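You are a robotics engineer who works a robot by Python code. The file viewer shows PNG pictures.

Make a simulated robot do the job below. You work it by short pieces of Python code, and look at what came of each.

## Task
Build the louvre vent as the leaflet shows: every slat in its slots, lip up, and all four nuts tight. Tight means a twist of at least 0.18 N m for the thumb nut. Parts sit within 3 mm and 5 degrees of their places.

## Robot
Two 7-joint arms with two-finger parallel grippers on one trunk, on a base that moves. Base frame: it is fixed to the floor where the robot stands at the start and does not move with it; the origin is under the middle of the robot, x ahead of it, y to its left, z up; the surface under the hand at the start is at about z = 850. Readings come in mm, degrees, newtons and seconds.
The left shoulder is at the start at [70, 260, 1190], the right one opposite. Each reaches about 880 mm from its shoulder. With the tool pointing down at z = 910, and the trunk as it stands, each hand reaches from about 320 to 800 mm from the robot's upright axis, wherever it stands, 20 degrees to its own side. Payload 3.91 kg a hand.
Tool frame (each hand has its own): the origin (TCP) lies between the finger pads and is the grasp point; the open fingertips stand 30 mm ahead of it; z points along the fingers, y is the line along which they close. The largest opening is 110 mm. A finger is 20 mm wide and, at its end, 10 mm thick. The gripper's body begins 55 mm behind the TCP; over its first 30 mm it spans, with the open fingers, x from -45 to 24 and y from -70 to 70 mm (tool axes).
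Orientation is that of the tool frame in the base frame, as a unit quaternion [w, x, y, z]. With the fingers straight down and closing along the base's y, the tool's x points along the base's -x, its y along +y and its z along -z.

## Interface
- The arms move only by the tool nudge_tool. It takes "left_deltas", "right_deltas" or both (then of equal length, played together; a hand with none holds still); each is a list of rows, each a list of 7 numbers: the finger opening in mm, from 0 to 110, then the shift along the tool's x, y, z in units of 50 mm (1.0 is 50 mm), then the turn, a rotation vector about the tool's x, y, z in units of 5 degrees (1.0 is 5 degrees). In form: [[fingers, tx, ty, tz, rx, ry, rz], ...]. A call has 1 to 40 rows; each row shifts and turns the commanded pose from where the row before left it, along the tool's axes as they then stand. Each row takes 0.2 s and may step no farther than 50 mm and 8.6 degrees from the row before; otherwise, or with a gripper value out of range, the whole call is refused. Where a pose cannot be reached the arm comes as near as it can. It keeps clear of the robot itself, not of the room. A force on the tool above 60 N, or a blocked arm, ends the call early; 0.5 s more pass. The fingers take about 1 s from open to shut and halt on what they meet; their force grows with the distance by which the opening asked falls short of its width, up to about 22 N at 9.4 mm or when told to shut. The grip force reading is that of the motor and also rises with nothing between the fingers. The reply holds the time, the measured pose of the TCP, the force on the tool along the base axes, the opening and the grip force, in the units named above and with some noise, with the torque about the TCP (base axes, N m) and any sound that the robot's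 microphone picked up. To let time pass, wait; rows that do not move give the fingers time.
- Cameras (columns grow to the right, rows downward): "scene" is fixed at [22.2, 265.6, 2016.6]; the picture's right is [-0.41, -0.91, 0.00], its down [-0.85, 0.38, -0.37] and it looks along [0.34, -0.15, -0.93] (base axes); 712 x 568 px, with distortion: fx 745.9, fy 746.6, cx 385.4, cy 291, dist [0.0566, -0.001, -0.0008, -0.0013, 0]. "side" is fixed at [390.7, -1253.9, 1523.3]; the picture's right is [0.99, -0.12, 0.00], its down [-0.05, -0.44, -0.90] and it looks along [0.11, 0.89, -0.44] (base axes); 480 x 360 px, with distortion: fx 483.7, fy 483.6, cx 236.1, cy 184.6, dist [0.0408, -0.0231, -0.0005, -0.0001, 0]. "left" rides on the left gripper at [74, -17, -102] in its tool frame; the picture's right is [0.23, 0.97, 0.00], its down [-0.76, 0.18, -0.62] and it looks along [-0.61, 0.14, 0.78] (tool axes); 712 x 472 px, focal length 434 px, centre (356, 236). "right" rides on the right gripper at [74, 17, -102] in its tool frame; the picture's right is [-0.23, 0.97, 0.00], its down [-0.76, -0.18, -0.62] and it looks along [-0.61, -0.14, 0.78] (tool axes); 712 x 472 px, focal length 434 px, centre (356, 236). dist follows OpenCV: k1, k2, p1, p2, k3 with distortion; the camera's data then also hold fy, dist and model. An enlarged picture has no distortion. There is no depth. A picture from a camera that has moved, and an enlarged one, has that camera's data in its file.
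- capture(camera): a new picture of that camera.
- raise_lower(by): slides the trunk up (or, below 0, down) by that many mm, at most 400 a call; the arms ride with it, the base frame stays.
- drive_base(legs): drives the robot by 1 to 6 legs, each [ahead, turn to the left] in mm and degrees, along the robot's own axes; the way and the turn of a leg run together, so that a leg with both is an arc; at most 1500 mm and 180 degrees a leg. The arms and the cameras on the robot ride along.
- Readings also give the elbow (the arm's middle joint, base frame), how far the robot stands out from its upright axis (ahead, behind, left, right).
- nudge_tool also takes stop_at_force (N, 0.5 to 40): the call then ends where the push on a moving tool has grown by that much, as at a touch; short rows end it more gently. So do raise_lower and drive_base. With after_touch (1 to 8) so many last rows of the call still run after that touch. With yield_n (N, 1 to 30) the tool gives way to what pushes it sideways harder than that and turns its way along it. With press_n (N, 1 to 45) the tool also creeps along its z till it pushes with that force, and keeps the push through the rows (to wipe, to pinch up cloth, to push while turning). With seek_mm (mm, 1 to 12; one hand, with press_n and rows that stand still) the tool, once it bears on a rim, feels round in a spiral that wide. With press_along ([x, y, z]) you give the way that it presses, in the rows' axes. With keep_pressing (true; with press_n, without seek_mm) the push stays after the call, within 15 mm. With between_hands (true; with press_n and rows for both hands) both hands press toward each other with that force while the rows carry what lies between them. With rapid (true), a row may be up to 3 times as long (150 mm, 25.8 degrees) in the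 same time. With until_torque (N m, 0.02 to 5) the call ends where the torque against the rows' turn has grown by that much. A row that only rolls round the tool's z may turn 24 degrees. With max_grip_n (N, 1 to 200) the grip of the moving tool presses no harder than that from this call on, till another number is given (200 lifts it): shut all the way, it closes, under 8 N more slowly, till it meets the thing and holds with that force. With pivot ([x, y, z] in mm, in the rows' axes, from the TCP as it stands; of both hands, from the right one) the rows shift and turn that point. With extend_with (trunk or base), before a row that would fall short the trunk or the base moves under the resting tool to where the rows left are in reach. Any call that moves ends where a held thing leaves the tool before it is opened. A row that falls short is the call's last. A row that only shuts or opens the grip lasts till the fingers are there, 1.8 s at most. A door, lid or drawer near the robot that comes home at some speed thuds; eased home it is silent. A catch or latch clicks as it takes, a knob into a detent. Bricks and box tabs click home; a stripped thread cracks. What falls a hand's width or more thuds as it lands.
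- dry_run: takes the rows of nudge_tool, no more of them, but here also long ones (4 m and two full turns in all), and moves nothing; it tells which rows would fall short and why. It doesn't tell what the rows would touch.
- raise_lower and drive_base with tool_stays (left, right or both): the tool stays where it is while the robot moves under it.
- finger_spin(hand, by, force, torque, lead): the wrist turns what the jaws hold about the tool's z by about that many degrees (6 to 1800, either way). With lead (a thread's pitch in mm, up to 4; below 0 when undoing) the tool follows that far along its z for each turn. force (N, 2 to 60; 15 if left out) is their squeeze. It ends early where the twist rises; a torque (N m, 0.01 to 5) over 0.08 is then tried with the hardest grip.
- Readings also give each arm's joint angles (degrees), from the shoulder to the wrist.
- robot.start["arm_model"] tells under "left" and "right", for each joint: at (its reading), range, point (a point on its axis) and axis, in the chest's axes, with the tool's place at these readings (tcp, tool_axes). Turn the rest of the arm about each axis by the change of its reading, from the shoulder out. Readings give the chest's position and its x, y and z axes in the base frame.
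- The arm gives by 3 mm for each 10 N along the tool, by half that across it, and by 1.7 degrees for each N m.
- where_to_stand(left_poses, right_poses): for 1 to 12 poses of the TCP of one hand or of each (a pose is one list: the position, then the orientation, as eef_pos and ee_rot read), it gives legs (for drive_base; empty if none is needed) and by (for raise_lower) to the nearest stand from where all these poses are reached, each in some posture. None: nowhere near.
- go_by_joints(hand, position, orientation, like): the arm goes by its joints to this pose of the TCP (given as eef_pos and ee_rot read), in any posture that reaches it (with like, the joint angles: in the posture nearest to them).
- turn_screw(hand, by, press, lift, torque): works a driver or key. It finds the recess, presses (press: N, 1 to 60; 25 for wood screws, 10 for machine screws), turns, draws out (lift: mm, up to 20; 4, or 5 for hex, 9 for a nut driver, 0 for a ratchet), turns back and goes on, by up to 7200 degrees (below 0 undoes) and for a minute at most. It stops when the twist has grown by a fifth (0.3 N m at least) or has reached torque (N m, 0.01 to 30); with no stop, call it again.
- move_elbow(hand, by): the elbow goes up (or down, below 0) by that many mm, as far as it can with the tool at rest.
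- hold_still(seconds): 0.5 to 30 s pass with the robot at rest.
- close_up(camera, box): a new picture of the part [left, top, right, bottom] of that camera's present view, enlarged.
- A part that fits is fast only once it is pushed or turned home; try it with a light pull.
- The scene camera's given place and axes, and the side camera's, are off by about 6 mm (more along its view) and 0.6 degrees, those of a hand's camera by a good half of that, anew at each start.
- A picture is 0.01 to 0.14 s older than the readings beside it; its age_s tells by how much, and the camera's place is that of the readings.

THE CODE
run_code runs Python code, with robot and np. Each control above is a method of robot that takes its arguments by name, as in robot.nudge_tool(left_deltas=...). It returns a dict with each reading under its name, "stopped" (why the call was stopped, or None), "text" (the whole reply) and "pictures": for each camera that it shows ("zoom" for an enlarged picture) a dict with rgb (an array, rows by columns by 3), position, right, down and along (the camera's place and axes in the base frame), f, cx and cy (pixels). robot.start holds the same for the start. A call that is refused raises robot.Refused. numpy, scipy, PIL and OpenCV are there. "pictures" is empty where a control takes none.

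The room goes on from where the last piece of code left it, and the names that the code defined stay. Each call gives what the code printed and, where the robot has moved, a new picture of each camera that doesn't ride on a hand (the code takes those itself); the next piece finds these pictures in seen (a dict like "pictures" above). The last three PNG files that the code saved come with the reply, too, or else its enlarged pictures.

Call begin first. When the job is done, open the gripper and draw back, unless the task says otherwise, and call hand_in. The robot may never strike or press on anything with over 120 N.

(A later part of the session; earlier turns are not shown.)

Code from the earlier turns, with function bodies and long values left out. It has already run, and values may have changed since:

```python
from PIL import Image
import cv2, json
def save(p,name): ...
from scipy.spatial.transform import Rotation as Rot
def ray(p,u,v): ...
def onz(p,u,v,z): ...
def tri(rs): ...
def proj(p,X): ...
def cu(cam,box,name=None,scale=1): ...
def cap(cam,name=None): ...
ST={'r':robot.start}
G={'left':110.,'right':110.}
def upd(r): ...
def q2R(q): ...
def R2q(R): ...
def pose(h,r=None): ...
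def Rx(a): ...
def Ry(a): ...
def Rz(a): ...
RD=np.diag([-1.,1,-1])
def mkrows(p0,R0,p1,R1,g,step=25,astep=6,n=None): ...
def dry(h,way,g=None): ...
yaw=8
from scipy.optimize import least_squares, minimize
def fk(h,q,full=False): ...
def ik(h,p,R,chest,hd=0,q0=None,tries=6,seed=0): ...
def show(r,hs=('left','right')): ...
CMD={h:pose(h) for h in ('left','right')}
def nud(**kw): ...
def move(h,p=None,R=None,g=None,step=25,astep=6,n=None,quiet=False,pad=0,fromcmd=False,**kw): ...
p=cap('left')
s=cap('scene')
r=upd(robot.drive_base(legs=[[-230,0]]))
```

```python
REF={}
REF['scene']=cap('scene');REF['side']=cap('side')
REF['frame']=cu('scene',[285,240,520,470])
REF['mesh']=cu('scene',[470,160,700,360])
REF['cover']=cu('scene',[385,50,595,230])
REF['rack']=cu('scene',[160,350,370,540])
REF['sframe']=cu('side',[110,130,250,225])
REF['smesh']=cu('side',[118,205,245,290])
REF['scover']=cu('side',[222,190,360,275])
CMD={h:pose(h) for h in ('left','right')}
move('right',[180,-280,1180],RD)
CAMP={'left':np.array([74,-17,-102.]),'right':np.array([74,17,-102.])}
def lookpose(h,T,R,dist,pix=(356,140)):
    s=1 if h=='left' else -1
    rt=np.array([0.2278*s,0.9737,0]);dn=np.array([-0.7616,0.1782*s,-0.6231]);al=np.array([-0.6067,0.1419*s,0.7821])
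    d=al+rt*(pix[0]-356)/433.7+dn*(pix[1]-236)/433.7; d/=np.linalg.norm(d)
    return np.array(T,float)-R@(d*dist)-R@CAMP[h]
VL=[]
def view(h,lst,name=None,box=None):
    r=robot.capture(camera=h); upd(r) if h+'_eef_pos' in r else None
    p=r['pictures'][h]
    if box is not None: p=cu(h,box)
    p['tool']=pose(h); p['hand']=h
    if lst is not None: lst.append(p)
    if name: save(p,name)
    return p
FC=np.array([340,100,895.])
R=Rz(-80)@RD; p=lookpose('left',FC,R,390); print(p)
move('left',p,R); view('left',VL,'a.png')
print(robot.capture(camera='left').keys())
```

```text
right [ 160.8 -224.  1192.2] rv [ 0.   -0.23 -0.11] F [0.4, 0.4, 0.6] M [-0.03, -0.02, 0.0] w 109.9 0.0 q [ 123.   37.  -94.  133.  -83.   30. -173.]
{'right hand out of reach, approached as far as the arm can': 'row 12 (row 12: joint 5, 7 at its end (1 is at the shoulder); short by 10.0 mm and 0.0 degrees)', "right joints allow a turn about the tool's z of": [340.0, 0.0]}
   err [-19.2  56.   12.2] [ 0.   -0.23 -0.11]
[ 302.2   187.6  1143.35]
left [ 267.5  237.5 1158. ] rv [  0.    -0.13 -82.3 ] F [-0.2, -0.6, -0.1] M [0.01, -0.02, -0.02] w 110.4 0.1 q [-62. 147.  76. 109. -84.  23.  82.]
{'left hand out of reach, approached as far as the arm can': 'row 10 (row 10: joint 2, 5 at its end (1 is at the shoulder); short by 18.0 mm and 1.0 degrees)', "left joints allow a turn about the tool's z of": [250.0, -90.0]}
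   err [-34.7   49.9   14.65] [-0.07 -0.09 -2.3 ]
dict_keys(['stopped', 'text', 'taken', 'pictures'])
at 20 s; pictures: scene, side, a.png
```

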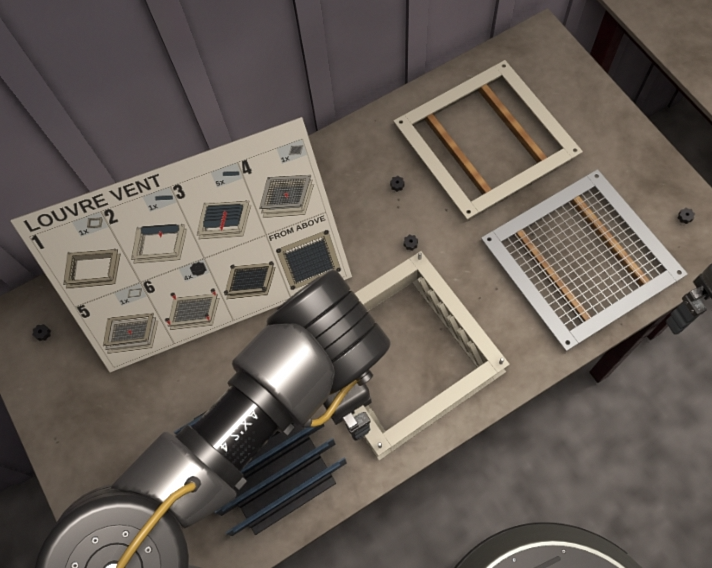

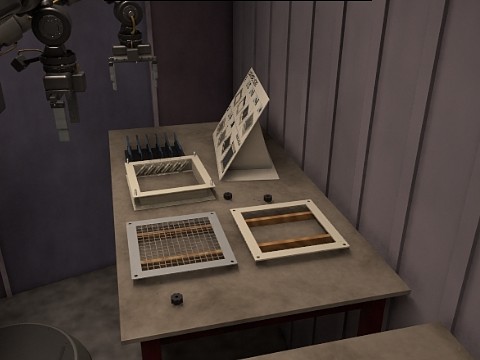

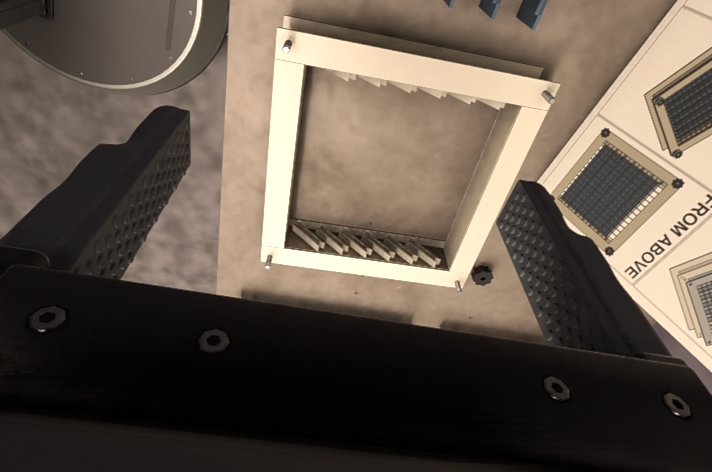

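```python
def chest(): 
    r=ST['r']; return np.array(r['chest position']), r['robot x, y, heading'][2]
def iks(h,p,R,ch=None,hd=None,tries=12):
    if ch is None: ch,hd=chest()
    out=[]
    for k in range(tries):
        q,e,mg=ik(h,p,R,ch,hd,tries=1,seed=k)
        if e<2 and not any(np.abs(q-o[0]).max()<25 for o in out):
            out.append((q,mg,Rz(hd)@fk(h,q,True)[2][3]+ch))
    out.sort(key=lambda o:-o[1])
    for q,mg,el in out: print('   ',q.round(0),'mg',round(mg),'elbow',el.round(0))
    return out
s=90
Rp=Rz(yaw)@Ry(-45)@RD@Rz(s); Rq=Rz(10)@RD@Rz(s)
for p,R in (([190,340,915],Rp),([350,365,915],Rp),([270,90,925],Rq),([420,110,925],Rq),([302,187,1100],Rq)):
    print(p); iks('left',p,R)
for p in ([180,-280,1150],[370,-250,900],[340,-20,930]):
    print(p); iks('right',p,RD)
```

```text
[190, 340, 915]
    [ 14.  64. -54. 136.  -2. -74.  -7.] mg 8 elbow [ -94.  588. 1100.]
    [  -6.    3.   -4.  137.   66.  -82. -145.] mg 7 elbow [-168.  275.  899.]
[350, 365, 915]
    [ 33.  52. -44. 109. -45. -58.  14.] mg 35 elbow [  -0.  542. 1080.]
    [ 16.  31.  -6. 108. -53. -67. -13.] mg 31 elbow [-39. 452. 973.]
    [ 96. -17. 139. 110.  30. -52. 109.] mg 6 elbow [ 210.  169. 1295.]
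[270, 90, 925]
    [  95.   10. -117.   97.  -63.    2.   96.] mg 21 elbow [ 219.  294. 1297.]
[420, 110, 925]
    [  90.   -1. -121.   47.  -66.   21.   63.] mg 18 elbow [ 220.  224. 1263.]
    [  46.   -9.  -17.   62.   19. -110.  -79.] mg 5 elbow [ 132.  189. 1042.]
[302, 187, 1100]
    [ 119.   22. -122.  102.  -65.   22.   88.] mg 19 elbow [ 165.  373. 1441.]
[180, -280, 1150]
[370, -250, 900]
    [  88.   23. -113.   73.  -67.    5.  141.] mg 17 elbow [ 199. -386. 1255.]
[340, -20, 930]
    [  90.   -4. -110.   66.  -71.    8.  160.] mg 12 elbow [ 217. -209. 1266.]
at 20 s; pictures: none, as the robot has not moved
```

```python
qn=np.array([80,20,-105,100,-60,0,60.])
poses=(([190,340,915],Rp),([350,365,915],Rp),([250,350,990],Rq),([270,90,925],Rq),([450,110,960],Rq),([420,110,920],Rq))
for cx in (-227,-170):
  for cy in (0,-100):
    for cz in (1280,1350,1420):
        out=[]
        for p,R in poses:
            q,e,mg=ik('left',p,R,[cx,cy,cz],0,q0=qn,tries=1); out.append(round(mg) if e<2 else -round(e))
        print(cx,cy,cz,out)
```

```text
-227 0 1280 [7, 35, 16, 21, 14, 18]
-227 0 1350 [-8, 43, 18, 21, 3, 17]
-227 0 1420 [32, 54, 21, 21, -11, -3]
-227 -100 1280 [14, 41, 14, 20, 17, 18]
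-227 -100 1350 [24, 50, 17, 21, 19, 19]
-227 -100 1420 [36, 61, 21, 22, 0, 18]
-170 0 1280 [0, 24, 15, 21, 19, 20]
-170 0 1350 [10, 33, 17, 21, 19, 20]
-170 0 1420 [-3, 45, 20, 21, 19, 20]
-170 -100 1280 [8, 31, 12, 20, 19, 20]
-170 -100 1350 [19, 40, 16, 21, 19, 21]
-170 -100 1420 [31, 51, 21, 22, 20, 22]
at 20 s; pictures: none, as the robot has not moved
```

```python
r=upd(robot.raise_lower(by=135))
r=upd(robot.drive_base(legs=[[-125,0],[0,-30],[200,0],[0,30]]))
print(r['text'])
iks('left',[300,190,1140],Rq); iks('right',[200,-300,1130],RD)
```

```text
time: 28.2
left_eef_pos: [327.5, 125.4, 1294.3]
left_ee_rot: [0.002, 0.663, 0.749, -0.003]
left_contact_force: [-0.4, 0.8, 0.3]
left_moment: [-0.03, 0.02, 0.02]
left_gripper_width: 110.4
left_finger_force: 0.1
left_joint angles: [-61.6, 146.5, 75.6, 109.1, -83.6, 22.8, 81.8]
left_elbow: [201.2, 334.4, 1564.5]
right_eef_pos: [215.0, -333.2, 1325.8]
right_ee_rot: [0.002, 0.007, 1.0, 0.0]
right_contact_force: [0.5, 0.1, 0.1]
right_moment: [-0.02, 0.02, 0.03]
right_gripper_width: 109.9
right_finger_force: 0.1
right_joint angles: [123.2, 36.8, -93.0, 133.4, -83.7, 30.5, -172.4]
right_elbow: [162.1, -574.5, 1583.7]
trunk travel left (down, up): [-924.0, 16.0]
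robot x, y, heading: [-169.8, -104.2, -0.9]
stands out: [567.0, 284.0, 515.0, 527.0]
chest position: [-172.2, -105.1, 1413.4]
chest axes: [[0.9999, -0.015, 0.0001], [0.015, 0.9999, 0.0001], [-0.0001, -0.0001, 1.0]]
    [ 109.   42. -122.  117.  -67.    4.   83.] mg 17 elbow [ 195.  381. 1496.]
    [-62. 144.  42. 117. -54.   7.  85.] mg 3 elbow [ 197.  356. 1540.]
    [119. -20. 141. 118.  43.   8. 103.] mg 3 elbow [ 227.   35. 1570.]
at 28 s; pictures: scene, side
```

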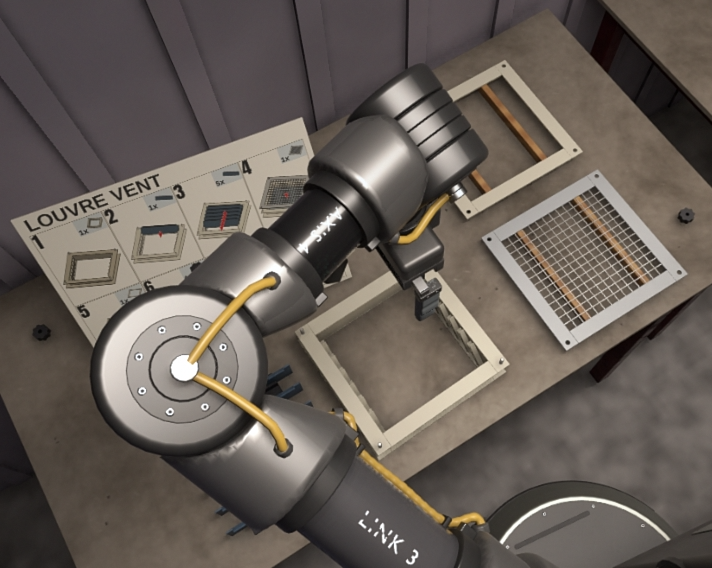

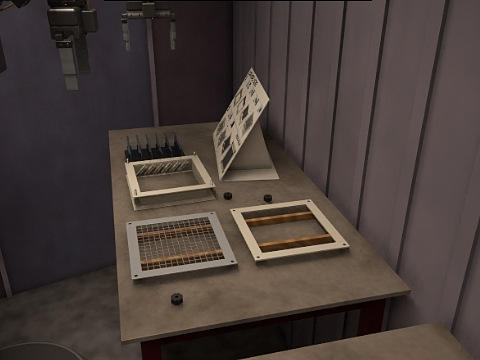

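```python
def gbj(h,p,R,like=None):
    kw={} if like is None else {'like':[float(a) for a in like]}
    r=upd(robot.go_by_joints(hand=h,position=[float(a) for a in p],orientation=R2q(R),**kw))
    CMD[h]=(np.array(p,float),R); show(r,[h]); return r
CMD={h:pose(h) for h in ('left','right')}
o=iks('right',[230,-330,1180],Rz(90)@RD)
gbj('right',[230,-330,1180],Rz(90)@RD,o[0][0])
try:
    gbj('left',[300,190,1170],Rq,[109,42,-122,117,-67,4,83])
except robot.Refused as e: print(e)
view('left',VL,'a.png');
```

```text
[ 115.   31. -119.  132.  -64.    6.   96.] mg 12 elbow [ 203. -543. 1545.]
right [ 230.3 -329.2 1180.3] rv [ 0.13 -0.13 89.84] F [1.4, -0.2, -0.5] M [-0.02, 0.01, 0.01] w 109.9 0.1 q [ 115.   31. -119.  132.  -65.    6.   96.]
left [ 301.5  189.6 1169.8] rv [ -0.25  -0.12 -80.02] F [0.7, 0.1, -0.1] M [0.0, 0.02, 0.0] w 110.4 0.0 q [ 112.   42. -120.  118.  -70.    8.   83.]
at 40 s; pictures: scene, side, a.png
```

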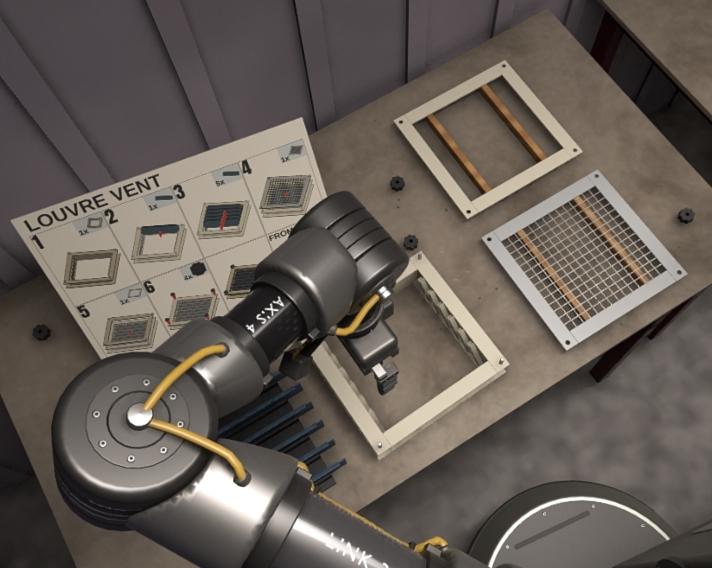

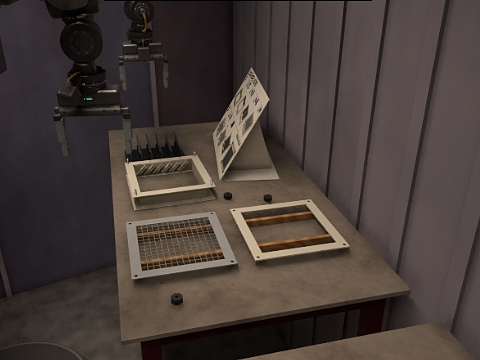

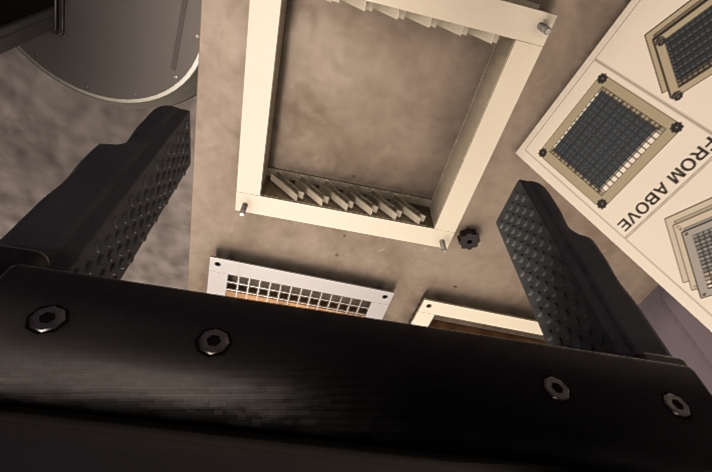

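```python
VL=[]
def avgview(h,n=4,box=None):
    ps=[cap(h) for i in range(n)]
    p=ps[-1] if box is None else cu(h,box)
    p=dict(p)
    p['position']=np.mean([a['position'] for a in ps],0)
    M=np.mean([np.stack([a['right'],a['down'],a['along']],1) for a in ps],0)
    U,_,Vt=np.linalg.svd(M);M=U@Vt
    p['right'],p['down'],p['along']=M.T
    p['sd']=np.std([a['position'] for a in ps],0); p['hand']=h
    return p
def sheet(ps,name,cols=2,scale=0.7):
    ims=[cv2.resize(p['rgb'] if isinstance(p,dict) else p,None,fx=scale,fy=scale,interpolation=cv2.INTER_AREA if scale<1 else cv2.INTER_CUBIC) for p in ps]
    h=max(i.shape[0] for i in ims);w=max(i.shape[1] for i in ims)
    rows=(len(ims)+cols-1)//cols
    S=np.zeros((rows*h,cols*w,3),np.uint8)
    for k,i in enumerate(ims): S[k//cols*h:k//cols*h+i.shape[0],k%cols*w:k%cols*w+i.shape[1]]=i
    Image.fromarray(S).save(name)
for yw,tl,d in ((-80,0,400),(-40,12,400),(-80,20,390),(-130,10,400),(-175,15,400),(-225,10,400),(-262,15,390)):
    R=Rz(yw)@Ry(tl)@RD; p=lookpose('left',FC,R,d,(345,145))
    r=move('left',p,R,step=40,astep=8,pad=2)
    VL.append(avgview('left')); print(VL[-1]['sd'])
sheet(VL,'a.png',3,0.6)
```

```text
left [ 306.7  199.9 1151.1] rv [  0.37   0.   -80.02] F [-0.7, 0.3, 0.8] M [-0.04, -0.01, -0.05] w 110.4 0.1 q [ 110.   43. -121.  116.  -69.    6.   81.]
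{'left_mean force': [0.27, -0.03, -0.06], 'right_mean force': [-0.07, -0.15, -0.04], "left joints allow a turn about the tool's z of": [250.0, -90.0]}
   err [-1.36  0.77  0.84] [ 0.26 -0.22 -0.02]
[0. 0. 0.]
left [ 295.6  119.8 1165.1] rv [  4.22  11.72 -39.85] F [0.8, 0.0, -0.7] M [0.01, -0.01, 0.01] w 110.4 0.0 q [ 110.   25. -120.  110.  -73.   18.  132.]
{'left_mean force': [0.0, -0.12, 0.33], 'right_mean force': [-0.36, 0.24, 0.11], "left joints allow a turn about the tool's z of": [310.0, -40.0]}
   err [ 1.4  -0.04 -1.03] [ 0.1   0.19 -0.  ]
[0. 0. 0.]
left [ 323.4  106.  1161.4] rv [ 13.99  16.62 -79.08] F [0.2, -0.2, 0.0] M [0.02, 0.02, 0.01] w 110.4 0.1 q [ 113.   11. -129.  105.  -72.   17.   96.]
{'left_mean force': [0.3, 0.78, 0.25], 'right_mean force': [-0.38, 0.39, 0.19], "left joints allow a turn about the tool's z of": [270.0, -70.0]}
   err [-1.87 -0.07  1.15] [ 0.02 -0.04  0.04]
[0. 0. 0.]
left [ 366.4  152.4 1163.8] rv [  11.34    5.45 -129.76] F [-0.1, 0.3, -0.5] M [0.0, -0.03, 0.02] w 110.4 0.1 q [ 114.   27. -128.  107.  -65.    5.   36.]
{'left_mean force': [-0.12, 0.32, 0.11], 'right_mean force': [0.28, -0.33, -0.3], "left joints allow a turn about the tool's z of": [210.0, -140.0]}
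   err [ 0.49 -0.63 -0.5 ] [ 0.13  0.07 -0.15]
[0. 0. 0.]
left [ 371.7  116.8 1167.8] rv [  23.08    0.87 -173.08] F [-0.4, 0.1, -0.2] M [0.01, 0.02, 0.0] w 110.4 0.0 q [ 113.   28. -124.  113.  -60.   -5.   -3.]
{'left_mean force': [0.23, -0.05, -0.05], 'right_mean force': [0.08, -0.56, 0.12], "left joints allow a turn about the tool's z of": [170.0, -180.0]}
   err [-0.52 -0.31 -0.47] [-0.13 -0.19  0.42]
[0. 0. 0.]
left [ 390.8   71.2 1163.9] rv [-11.54   5.11 134.23] F [-0.5, 0.3, 0.4] M [0.01, 0.0, 0.01] w 110.4 0.0 q [ 112.   24. -126.  102.  -51.   10.  -58.]
{'left_mean force': [-0.06, -0.33, 0.2], 'right_mean force': [-0.26, -0.17, 0.07], "left joints allow a turn about the tool's z of": [120.0, -240.0]}
   err [ 0.23  1.63 -0.4 ] [-0.09  0.21 -0.37]
[0. 0. 0.]
left [ 358.8   70.3 1160.3] rv [-13.15  10.94  97.39] F [0.3, 0.1, 0.3] M [0.0, 0.0, -0.04] w 110.4 0.0 q [ 111.   30. -126.  107.  -46.   12.  -94.]
{'left_mean force': [-0.33, -0.15, -0.01], 'right_mean force': [0.03, 0.06, -0.04], "left joints allow a turn about the tool's z of": [80.0, -270.0]}
   err [ 1.07 -0.26  1.81] [-0.05 -0.33  0.06]
[0. 0. 0.]
at 53 s; pictures: scene, side, a.png
```

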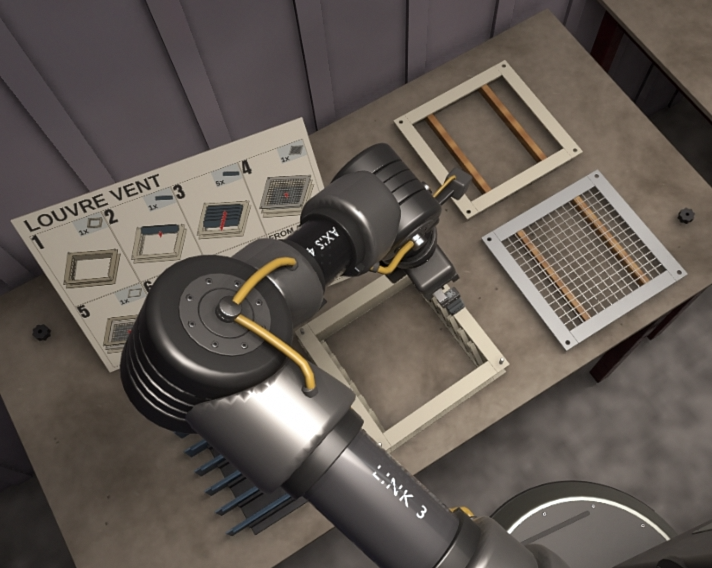

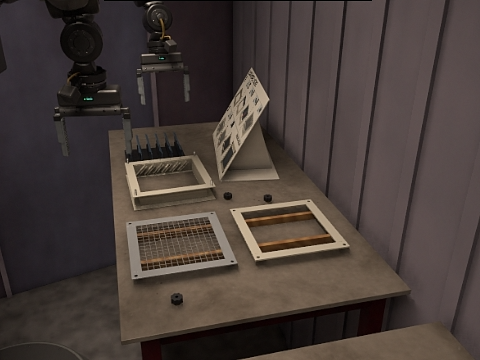

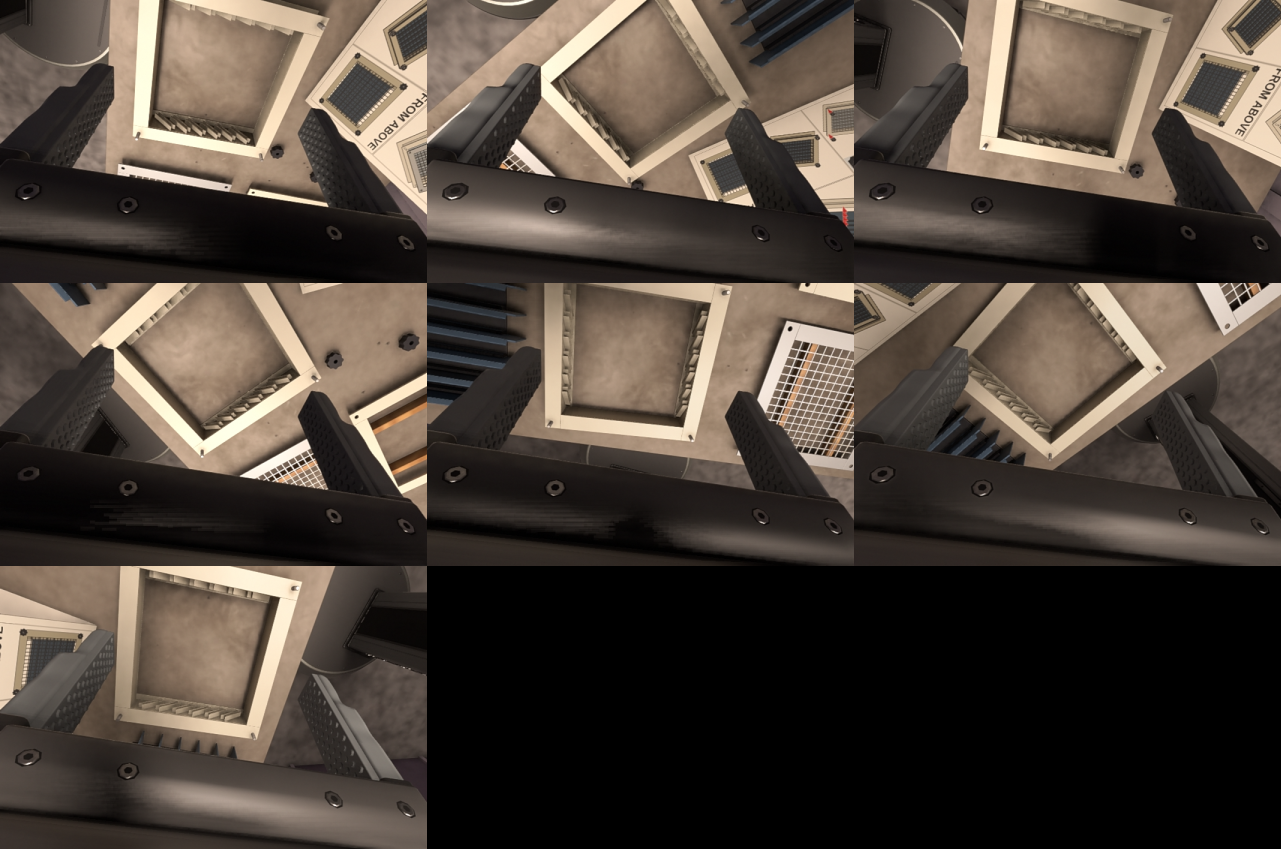

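```python
from scipy.ndimage import map_coordinates, gaussian_filter
def camR(p): return np.stack([p['right'],p['down'],p['along']],1).astype(float)
def corr(p,c):
    # c: 3 shifts (camera axes, mm) + 3 turns (deg) [+ focal scale]
    q=dict(p); M=camR(p)
    q['position']=np.array(p['position'],float)+M@c[:3]
    M=M@Rot.from_rotvec(np.radians(c[3:6])).as_matrix()
    q['right'],q['down'],q['along']=M.T
    return q
def fpt(fp,X): # fp: x,y,z,yaw
    return np.atleast_2d(X)@Rz(fp[3]).T+fp[:3]
SG={'NL':(-1,1),'NR':(-1,-1),'FR':(1,-1),'FL':(1,1)}
man=[{'NR':(133,141),'FR':(267,161),'FL':(329,17)},{'FR':(637,184),'FL':(751,104)},{'NR':(980,151),'FR':(1128,174),'FL':(1174,13)},
{'NR':(204,458),'FR':(322,378),'NL':(95,342)},{'NL':(545,428),'NR':(695,442),'FR':(731,285)},{'NL':(1051,462),'NR':(1168,369)},{'FL':(114,720),'NL':(257,741),'NR':(302,582)}]
def res(x):
    out=[]
    for k,(p,m) in enumerate(zip(VL,man)):
        q=corr(p,x[6:12])
        for n,uv in m.items():
            uv=(np.array(uv)-[k%3*427,k//3*283])/0.6
            out+=list(proj(q,fpt(x[:4],[SG[n][0]*x[4],SG[n][1]*x[5],0]))[0]-uv)
    return np.r_[out,x[6:9]/3,x[9:12]/0.35]
s=least_squares(res,np.r_[340,100,895,10,120,123,np.zeros(6)]);print(s.x,np.std(s.fun))
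x0=s.x
def draw(p,lines,col=(255,0,0),scale=1,img=None,pts=None):
    im=cv2.resize(p['rgb'],None,fx=scale,fy=scale,interpolation=cv2.INTER_CUBIC) if img is None else img
    im=np.ascontiguousarray(im)
    for L in lines:
        uv=(proj(p,np.array(L))+OFF)*scale-0.5
        cv2.polylines(im,[np.round(uv*16).astype(np.int32)],False,col,1,cv2.LINE_AA,4)
    if pts is not None:
        for uv in (proj(p,np.array(pts))+OFF)*scale-0.5:
            cv2.circle(im,tuple(int(a) for a in np.round(uv*16)),32,col,1,cv2.LINE_AA,4)
    return im
OFF=0.0
def rect(a,b,z=0): return np.array([[-a,b,z],[-a,-b,z],[a,-b,z],[a,b,z],[-a,b,z]],float)
sheet([draw(corr(p,x0[6:]),[fpt(x0[:4],rect(x0[4],x0[5])),fpt(x0[:4],rect(x0[4]-26,x0[5]-26))]) for p in (VL[0],VL[2],VL[4],VL[6])],'a.png',2,1)
```

```text
[352.33 109.21 900.14  10.5  117.75 122.32  -1.58   7.93   1.54   1.23
  -0.13   0.1 ] 2.880730314171934
at 53 s; pictures: a.png
```

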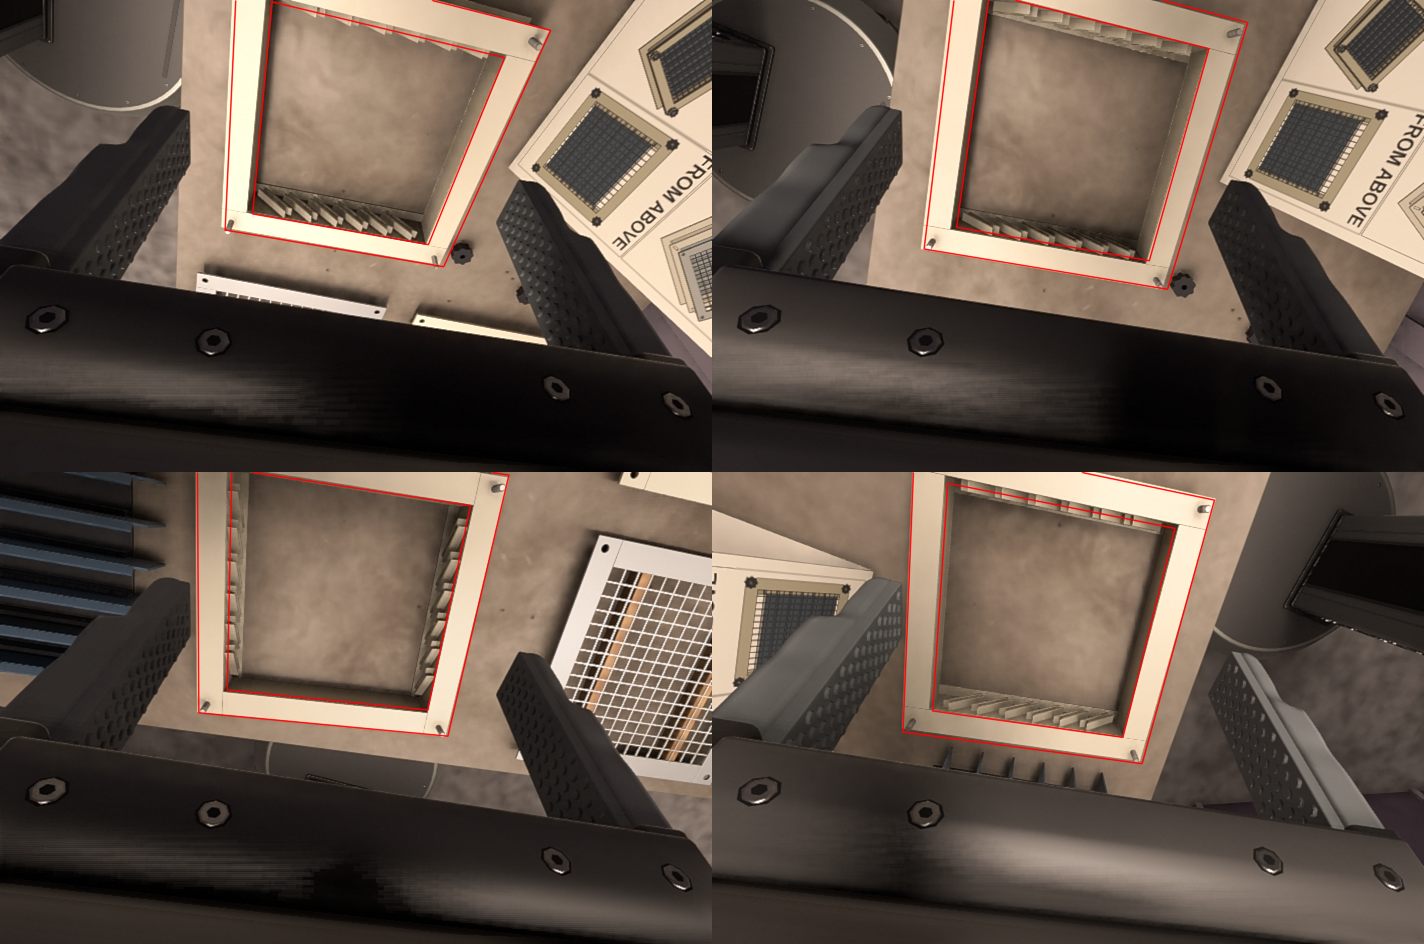

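```python
def gray(p):
    if 'gray' not in p: p['gray']=gaussian_filter(p['rgb'].astype(float).mean(2),0.6)
    return p['gray']
def handmask(h):
    m=np.ones((472,712),np.uint8)
    if h=='left':
        polys=[[(0,240),(95,138),(125,135),(158,100),(197,105),(197,170),(140,270),(495,325),(490,215),(518,174),(545,178),(600,230),(712,345),(712,472),(0,472)]]
        polys=[[(0,240),(95,138),(125,135),(158,100),(197,105),(197,170),(140,275),(0,262)],[(490,222),(518,174),(545,178),(600,230),(690,350),(545,345)],[(0,258),(712,358),(712,472),(0,472)]]
    else:
        polys=[[(0,345),(100,225),(165,165),(185,165),(214,212),(160,330)],[(515,92),(555,85),(585,120),(620,122),(712,215),(712,250),(590,270),(515,155)],[(0,342),(712,236),(712,472),(0,472)]]
    for P in polys: cv2.fillPoly(m,[np.array(P,np.int32)],0)
    return m
def edgepts(p,segs,rng=4,n=25,mask=None,thr=4):
    # segs: list of (A,B,C) ; C a point on the bright side. returns list of (seg index,u,v)
    g=gray(p);H,W=g.shape;out=[]
    for k,(A,B,C) in enumerate(segs):
        t=np.linspace(0.06,0.94,n)[:,None]
        X=A+(B-A)*t
        if ((X-p['position'])@p['along']).min()<20: continue
        uv=proj(p,X);d=uv[-1]-uv[0];d/=np.linalg.norm(d);nr=np.array([-d[1],d[0]])
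        if (proj(p,C)[0]-uv[n//2])@nr<0: nr=-nr
        s=np.arange(-rng,rng+.01,0.25)
        for c in uv:
            if not(rng+3<c[0]<W-rng-3 and rng+3<c[1]<H-rng-3): continue
            if mask is not None and not mask[int(c[1]),int(c[0])]: continue
            pr=np.mean([map_coordinates(g,[c[1]+s*nr[1]+o*d[1]-.5,c[0]+s*nr[0]+o*d[0]-.5],order=1) for o in (-1.5,0,1.5)],0)
            gr=gaussian_filter(np.gradient(pr,0.25),2)
            i=int(np.argmax(gr))
            if i<1 or i>len(s)-2 or gr[i]<thr: continue
            o=0.5*(gr[i-1]-gr[i+1])/(gr[i-1]-2*gr[i]+gr[i+1])
            out.append((k,*(c+(s[i]+o*.25)*nr)))
    return np.array(out).reshape(-1,3)
def ringsegs(fp,a,b,ai,bi):
    O=fpt(fp,rect(a,b));I=fpt(fp,rect(ai,bi));sg=[]
    for k in range(4):
        C=(O[k]+O[k+1]+I[k]+I[k+1])/4
        sg.append((O[k],O[k+1],C));sg.append((I[k],I[k+1],C))
    return sg
def segres(p,segs,E):
    if len(E)==0: return np.zeros(0)
    A=proj(p,np.array([s[0] for s in segs]));B=proj(p,np.array([s[1] for s in segs]))
    d=B-A;d/=np.linalg.norm(d,axis=1)[:,None];k=E[:,0].astype(int)
    return (E[:,1]-A[k,0])*d[k,1]-(E[:,2]-A[k,1])*d[k,0]
MK={h:handmask(h) for h in ('left','right')}
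nv=len(VL)
x=np.r_[x0[:4],118.5,122.5,92,100,x0[6:],np.zeros(6*nv)]
for it,rng in enumerate((7,5,3,2)):
    sg=ringsegs(x[:4],*x[4:8])
    Es=[edgepts(corr(corr(p,x[8:14]),x[14+6*k:20+6*k]),sg,rng,mask=MK['left']) for k,p in enumerate(VL)]
    def res(x):
        sg=ringsegs(x[:4],*x[4:8])
        o=[segres(corr(corr(p,x[8:14]),x[14+6*k:20+6*k]),sg,Es[k]) for k,p in enumerate(VL)]
        return np.concatenate(o+[x[8:11]/3,x[11:14]/.35,(x[14:].reshape(-1,6)/[1,1,1,.2,.2,.2]).ravel()])
    s=least_squares(res,x,loss='soft_l1',f_scale=0.7);x=s.x
    print(x[:14],np.median(np.abs(s.fun)),[len(e) for e in Es])
print(x[14:].reshape(-1,6))
sg=ringsegs(x[:4],*x[4:8])
sheet([draw(corr(corr(VL[k],x[8:14]),x[14+6*k:20+6*k]),[s[:2] for s in sg]) for k in (0,2,4,6)],'a.png',2,1)
```

```text
[351.55 108.32 891.49  10.1  120.35 125.37  95.98 101.07  -1.03  -0.48
  -0.27   0.18  -0.03   0.03] 0.06186740288474368 [173, 170, 165, 159, 161, 154, 172]
[351.56 108.33 891.41  10.09 120.37 125.38  95.99 101.09  -1.07  -0.48
  -0.27   0.18  -0.03   0.05] 0.05929354165987988 [174, 171, 169, 159, 158, 155, 171]
[351.57 108.33 891.36  10.09 120.38 125.39  96.   101.1   -1.06  -0.5
  -0.27   0.18  -0.03   0.05] 0.05860459589699829 [175, 172, 172, 161, 159, 156, 173]
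[351.57 108.33 891.38  10.09 120.38 125.39  96.   101.1   -1.05  -0.49
  -0.27   0.18  -0.03   0.05] 0.05869665431694848 [177, 172, 173, 161, 160, 157, 171]
[[-0.06 -0.27  0.24  0.06  0.07 -0.05]
 [-0.09 -0.26  0.66  0.05 -0.06 -0.03]
 [ 0.19  0.05 -1.15  0.    0.01  0.15]
 [-0.16  0.18  0.48 -0.02 -0.01 -0.1 ]
 [ 0.21  0.03 -0.    0.01  0.02  0.09]
 [-0.27 -0.13 -0.74  0.02 -0.07 -0.01]
 [ 0.07  0.35 -0.03 -0.09  0.03  0.01]]
at 53 s; pictures: a.png
```

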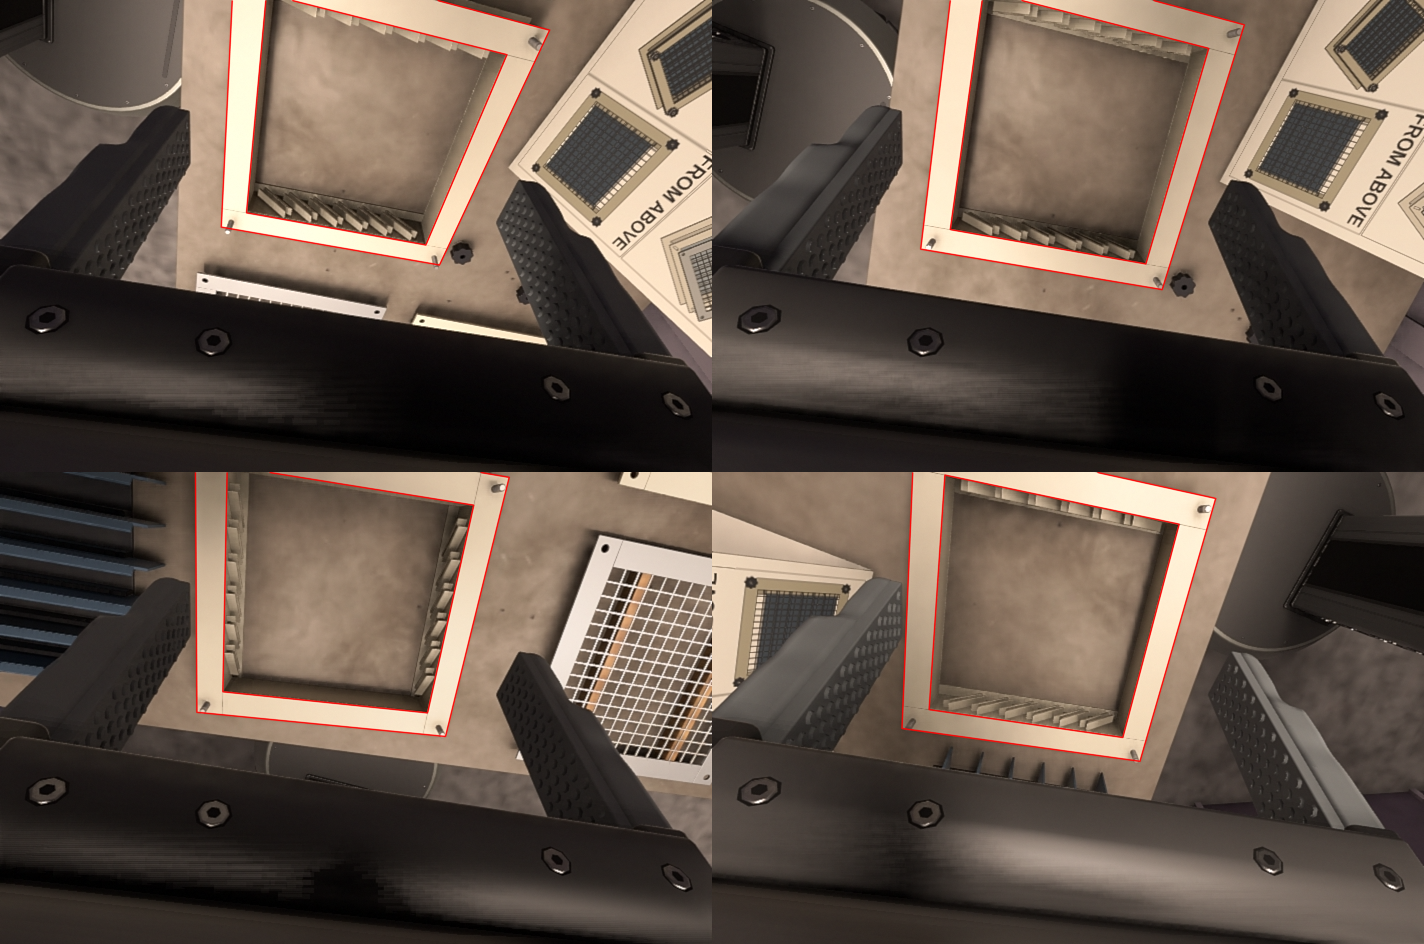

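```python
FP=x[:4].copy(); FD=x[4:8].copy(); HC={'left':x[8:14].copy(),'right':np.zeros(6)}
def hv(h,box=None):
    p=cap(h) if box is None else cu(h,box)
    q=corr(p,HC[h]); q['hand']=h; return q
def boxaround(p,X,hw,W=712,H=472):
    c=proj(p,X)[0]; hh=hw*H/W
    c[0]=np.clip(c[0],hw,W-hw); c[1]=np.clip(c[1],hh,H-hh)
    return [float(c[0]-hw),float(c[1]-hh),float(c[0]+hw),float(c[1]+hh)]
def fitcam(p,fp=None,dims=None,rngs=(6,3,2),mask=None,prior=(1,.2)):
    fp=FP if fp is None else fp; dims=FD if dims is None else dims
    sg=ringsegs(fp,*dims);c=np.zeros(6)
    for rng in rngs:
        E=edgepts(corr(p,c),sg,rng,n=40,mask=mask)
        s=least_squares(lambda c:np.r_[segres(corr(p,c),sg,E),c[:3]/prior[0],c[3:]/prior[1]],c,loss='soft_l1',f_scale=.7);c=s.x
    return c,np.median(np.abs(s.fun)),len(E)
def rectify(p,O,U,V,ur,vr,ppm=6,grid=5,gain=1.0):
    us=ur[0]+(np.arange(int((ur[1]-ur[0])*ppm))+.5)/ppm; vs=vr[1]-(np.arange(int((vr[1]-vr[0])*ppm))+.5)/ppm
    X=np.array(O)+us[None,:,None]*np.array(U)+vs[:,None,None]*np.array(V)
    uv=proj(p,X.reshape(-1,3)).reshape(len(vs),len(us),2).astype(np.float32)-.5
    im=cv2.remap(p['rgb'],uv[...,0],uv[...,1],cv2.INTER_CUBIC)
    im=np.clip(im.astype(float)*gain,0,255).astype(np.uint8)
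    if grid:
        ov=im.copy()
        for u in np.arange(np.ceil(ur[0]/grid)*grid,ur[1],grid):
            c=int((u-ur[0])*ppm); cv2.line(ov,(c,0),(c,im.shape[0]),(0,255,255) if round(u/grid)%2 else (255,0,0),1)
        for v in np.arange(np.ceil(vr[0]/grid)*grid,vr[1],grid):
            c=int((vr[1]-v)*ppm); cv2.line(ov,(0,c),(im.shape[1],c),(0,255,255) if round(v/grid)%2 else (255,0,0),1)
        im=cv2.addWeighted(im,.72,ov,.28,0)
        for u in np.arange(np.ceil(ur[0]/grid/2)*grid*2,ur[1],grid*2): cv2.putText(im,'%g'%u,(int((u-ur[0])*ppm)+2,12),0,.4,(255,255,0),1,cv2.LINE_AA)
        for v in np.arange(np.ceil(vr[0]/grid/2)*grid*2,vr[1],grid*2): cv2.putText(im,'%g'%v,(2,int((vr[1]-v)*ppm)-2),0,.4,(255,255,0),1,cv2.LINE_AA)
    return im
EX,EY,EZ=Rz(FP[3]).T
WL=[]
for yw,tl,d in ((-260,-25,300),(-260,5,280)):
    R=Rz(yw)@Ry(tl)@RD; T=fpt(FP,[0,101,-20])[0]; p=lookpose('left',T,R,d,(345,170)); print(p)
    move('left',p,R,step=40,astep=8,pad=2)
    f=hv('left'); c,e,n=fitcam(f,mask=MK['left']); print(c,e,n)
    WL.append([corr(f,c)]+[corr(hv('left',boxaround(f,fpt(FP,[xx,101,-20]),75)),c) for xx in (-55,0,55)])
sheet([WL[0][0],WL[1][0],WL[0][3],WL[1][3]],'a.png',2,1)
```

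```text
[366.56  78.32 983.64]
left [366.   76.2 983.2] rv [ 21.93 -17.99  98.21] F [0.3, -0.3, 0.5] M [0.04, 0.03, 0.02] w 110.4 0.0 q [  88.   -2. -136.   71.  -70.   11.  -96.]
{'left_mean force': [0.34, 0.33, -0.18], 'right_mean force': [0.03, -0.05, 0.17], "left joints allow a turn about the tool's z of": [80.0, -270.0]}
   err [-0.56 -2.12 -0.44] [-0.11  0.26  0.03]
[-0.2  -1.93  1.11  0.05  0.05  0.07] 0.1965364618976082 151
[ 350.53  159.   1017.05]
left [ 349.1  160.6 1017.2] rv [ -4.44   3.53 100.08] F [0.6, -0.2, -0.2] M [-0.02, -0.01, 0.02] w 110.4 0.0 q [  92.   36. -122.   98.  -54.   -1. -108.]
{'left_mean force': [-0.15, 0.3, 0.2], 'right_mean force': [-0.03, -0.03, 0.11], "left joints allow a turn about the tool's z of": [70.0, -290.0]}
   err [-1.43  1.6   0.15] [ 0.05 -0.12  0.16]
[ 1.01 -0.14  1.99 -0.1   0.06  0.01] 0.14556647927516053 138
at 56 s; pictures: scene, side, a.png
```

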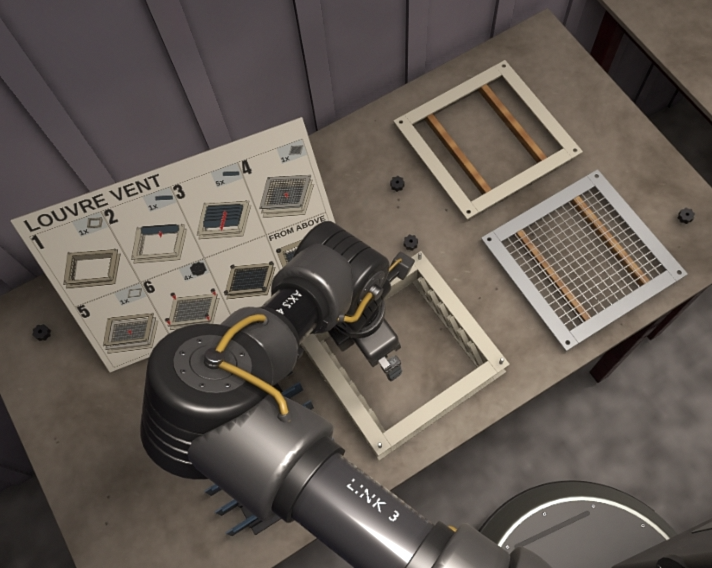

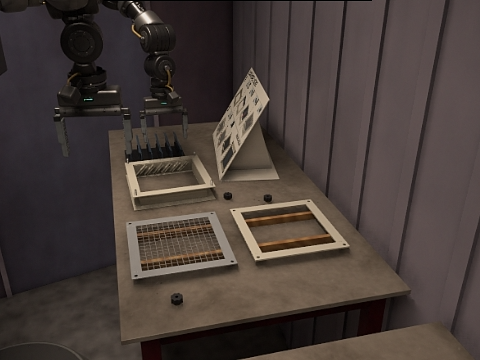

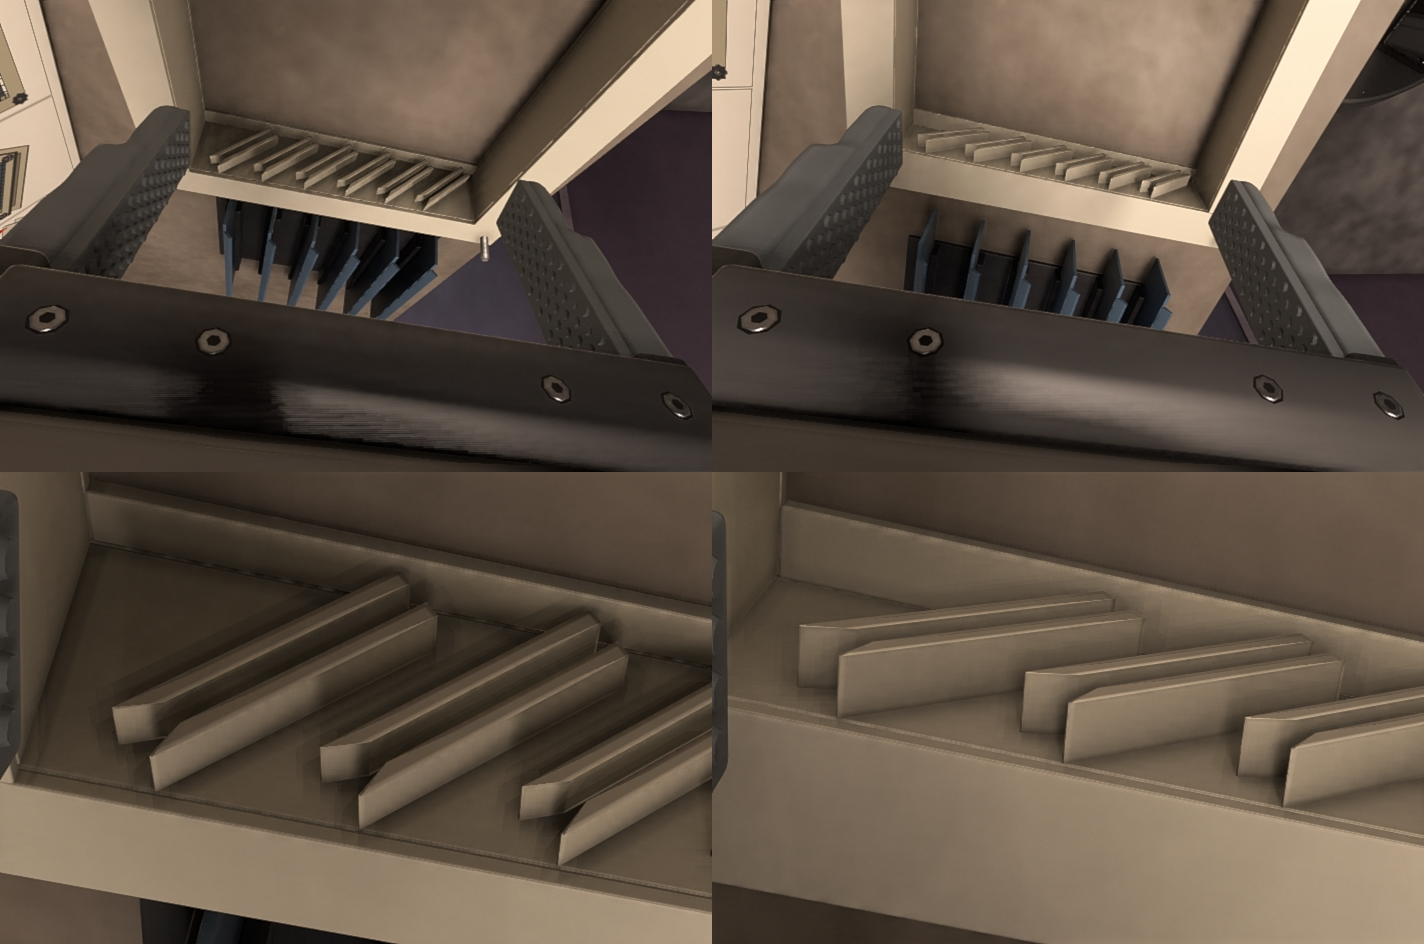

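```python
def uncorr_store(p): return p
# recover raw views for the two near pictures
def inv_corr(q,c):
    p=dict(q);M=camR(q)@Rot.from_rotvec(np.radians(c[3:6])).as_matrix().T
    p['right'],p['down'],p['along']=M.T;p['position']=q['position']-M@c[:3];return p
cs=[np.array([-0.2,-1.93,1.11,0.05,0.05,0.07]),np.array([1.01,-0.14,1.99,-0.1,0.06,0.01])]
WR=[[inv_corr(inv_corr(q,c),HC['left']) for q in w] for w,c in zip(WL,cs)]
VL2=VL+[w[0] for w in WR]
def bundle(views,hc,fp,fd,fixd=False,rngs=(4,3,2),h='left',fixp=False):
    nv=len(views);x=np.r_[fp,fd,hc,np.zeros(6*nv)];xi=x.copy()
    for rng in rngs:
        sg=ringsegs(x[:4],*x[4:8])
        Es=[edgepts(corr(corr(p,x[8:14]),x[14+6*k:20+6*k]),sg,rng,mask=MK[h]) for k,p in enumerate(views)]
        def res(x):
            sg=ringsegs(x[:4],*x[4:8])
            o=[segres(corr(corr(p,x[8:14]),x[14+6*k:20+6*k]),sg,Es[k])*2 for k,p in enumerate(views)]
            return np.concatenate(o+[x[8:11]/3,x[11:14]/.35,(x[14:].reshape(-1,6)/[1,1,1,.2,.2,.2]).ravel(),(x[4:8]-xi[4:8])*(100 if fixd else 0),(x[:4]-xi[:4])*(100 if fixp else 0)])
        s=least_squares(res,x,loss='soft_l1',f_scale=1.5);x=s.x
    print(x[:14],np.median(np.abs(s.fun))/2,[len(e) for e in Es]);print(x[14:].reshape(-1,6))
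    return x
xb=bundle(VL2,HC['left'],FP,FD)
xc=bundle(VL2,HC['left'],FP,np.array([120.1,125.1,95.9,100.9]),True)
```

```text
[351.56 108.32 893.93   9.86 119.12 124.1   95.05 100.06  -0.53  -0.39
   1.49   0.16  -0.14   0.25] 0.06632590651089743 [177, 172, 173, 161, 160, 157, 171, 94, 88]
[[-0.23  0.06  0.53  0.05  0.08 -0.05]
 [ 0.08 -0.28  0.69  0.03 -0.08 -0.03]
 [ 0.35 -0.11 -1.4   0.02  0.    0.16]
 [-0.25  0.47  0.5   0.01 -0.01 -0.1 ]
 [ 0.25  0.06 -0.1   0.03 -0.01  0.1 ]
 [-0.47 -0.16 -0.73 -0.   -0.08 -0.01]
 [-0.09  0.5  -0.13 -0.08  0.04  0.02]
 [-0.53 -0.37  0.34  0.1  -0.    0.  ]
 [ 0.92 -0.18  0.13 -0.11  0.01 -0.  ]]
[351.64 108.22 892.04   9.83 120.1  125.1   95.89 100.9   -0.59  -0.62
   0.15   0.16  -0.14   0.27] 0.07353006956085295 [177, 172, 173, 161, 160, 157, 171, 94, 88]
[[-0.23  0.06  0.16  0.07  0.08 -0.04]
 [-0.12 -0.28  0.46  0.02 -0.07 -0.02]
 [ 0.21  0.2  -1.48  0.    0.    0.17]
 [-0.01  0.65  0.3   0.02 -0.03 -0.11]
 [ 0.39  0.04 -0.31  0.   -0.01  0.09]
 [-0.49 -0.18 -1.05 -0.   -0.06 -0.  ]
 [-0.06  0.64 -0.33 -0.07  0.04  0.02]
 [-0.48 -1.17  0.81  0.13  0.   -0.01]
 [ 0.78 -0.17  1.21 -0.11 -0.   -0.01]]
at 56 s; pictures: none, as the robot has not moved
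```

```python
FP=xb[:4].copy();FD=xb[4:8].copy();HC['left']=xb[8:14].copy();EX,EY,EZ=Rz(FP[3]).T
WL=[[corr(corr(q,HC['left']),xb[14+6*(7+i):20+6*(7+i)]) for q in w] for i,w in enumerate(WR)]
def toF(X): return (np.array(X)-FP[:3])@Rz(FP[3])
for n,a,b in (('A',(114,235),(88,154)),('B',(151,283),(127,185)),('Bw',(156,318),(125,244)),('C',(436,143),(430,146)),('ledge',(88,20),(74,33)),('ledgeW',(93,70),(68,104))):
    X,e=tri([ray(WL[0][3],*a),ray(WL[1][3],*b)]);print(n,toF(X),e)
ims=[rectify(WL[0][k],fpt(FP,[0,92,0])[0],EX,EZ,ur,(-48,4),ppm=10,gain=1.4) for k,ur in ((3,(10,100)),(1,(-98,-8)))]
sheet(ims,'a.png',1,1)
```

```text
A [83.89 92.28 -9.58] [0.14, 0.14]
B [77.75 92.46 -3.43] [0.13, 0.13]
Bw [77.52 99.83 -2.95] [0.12, 0.12]
C [ 46.03  92.27 -34.86] [0.14, 0.14]
ledge [ 94.49  89.84 -41.71] [0.05, 0.05]
ledgeW [ 94.72  99.59 -41.23] [0.02, 0.02]
at 56 s; pictures: a.png
```

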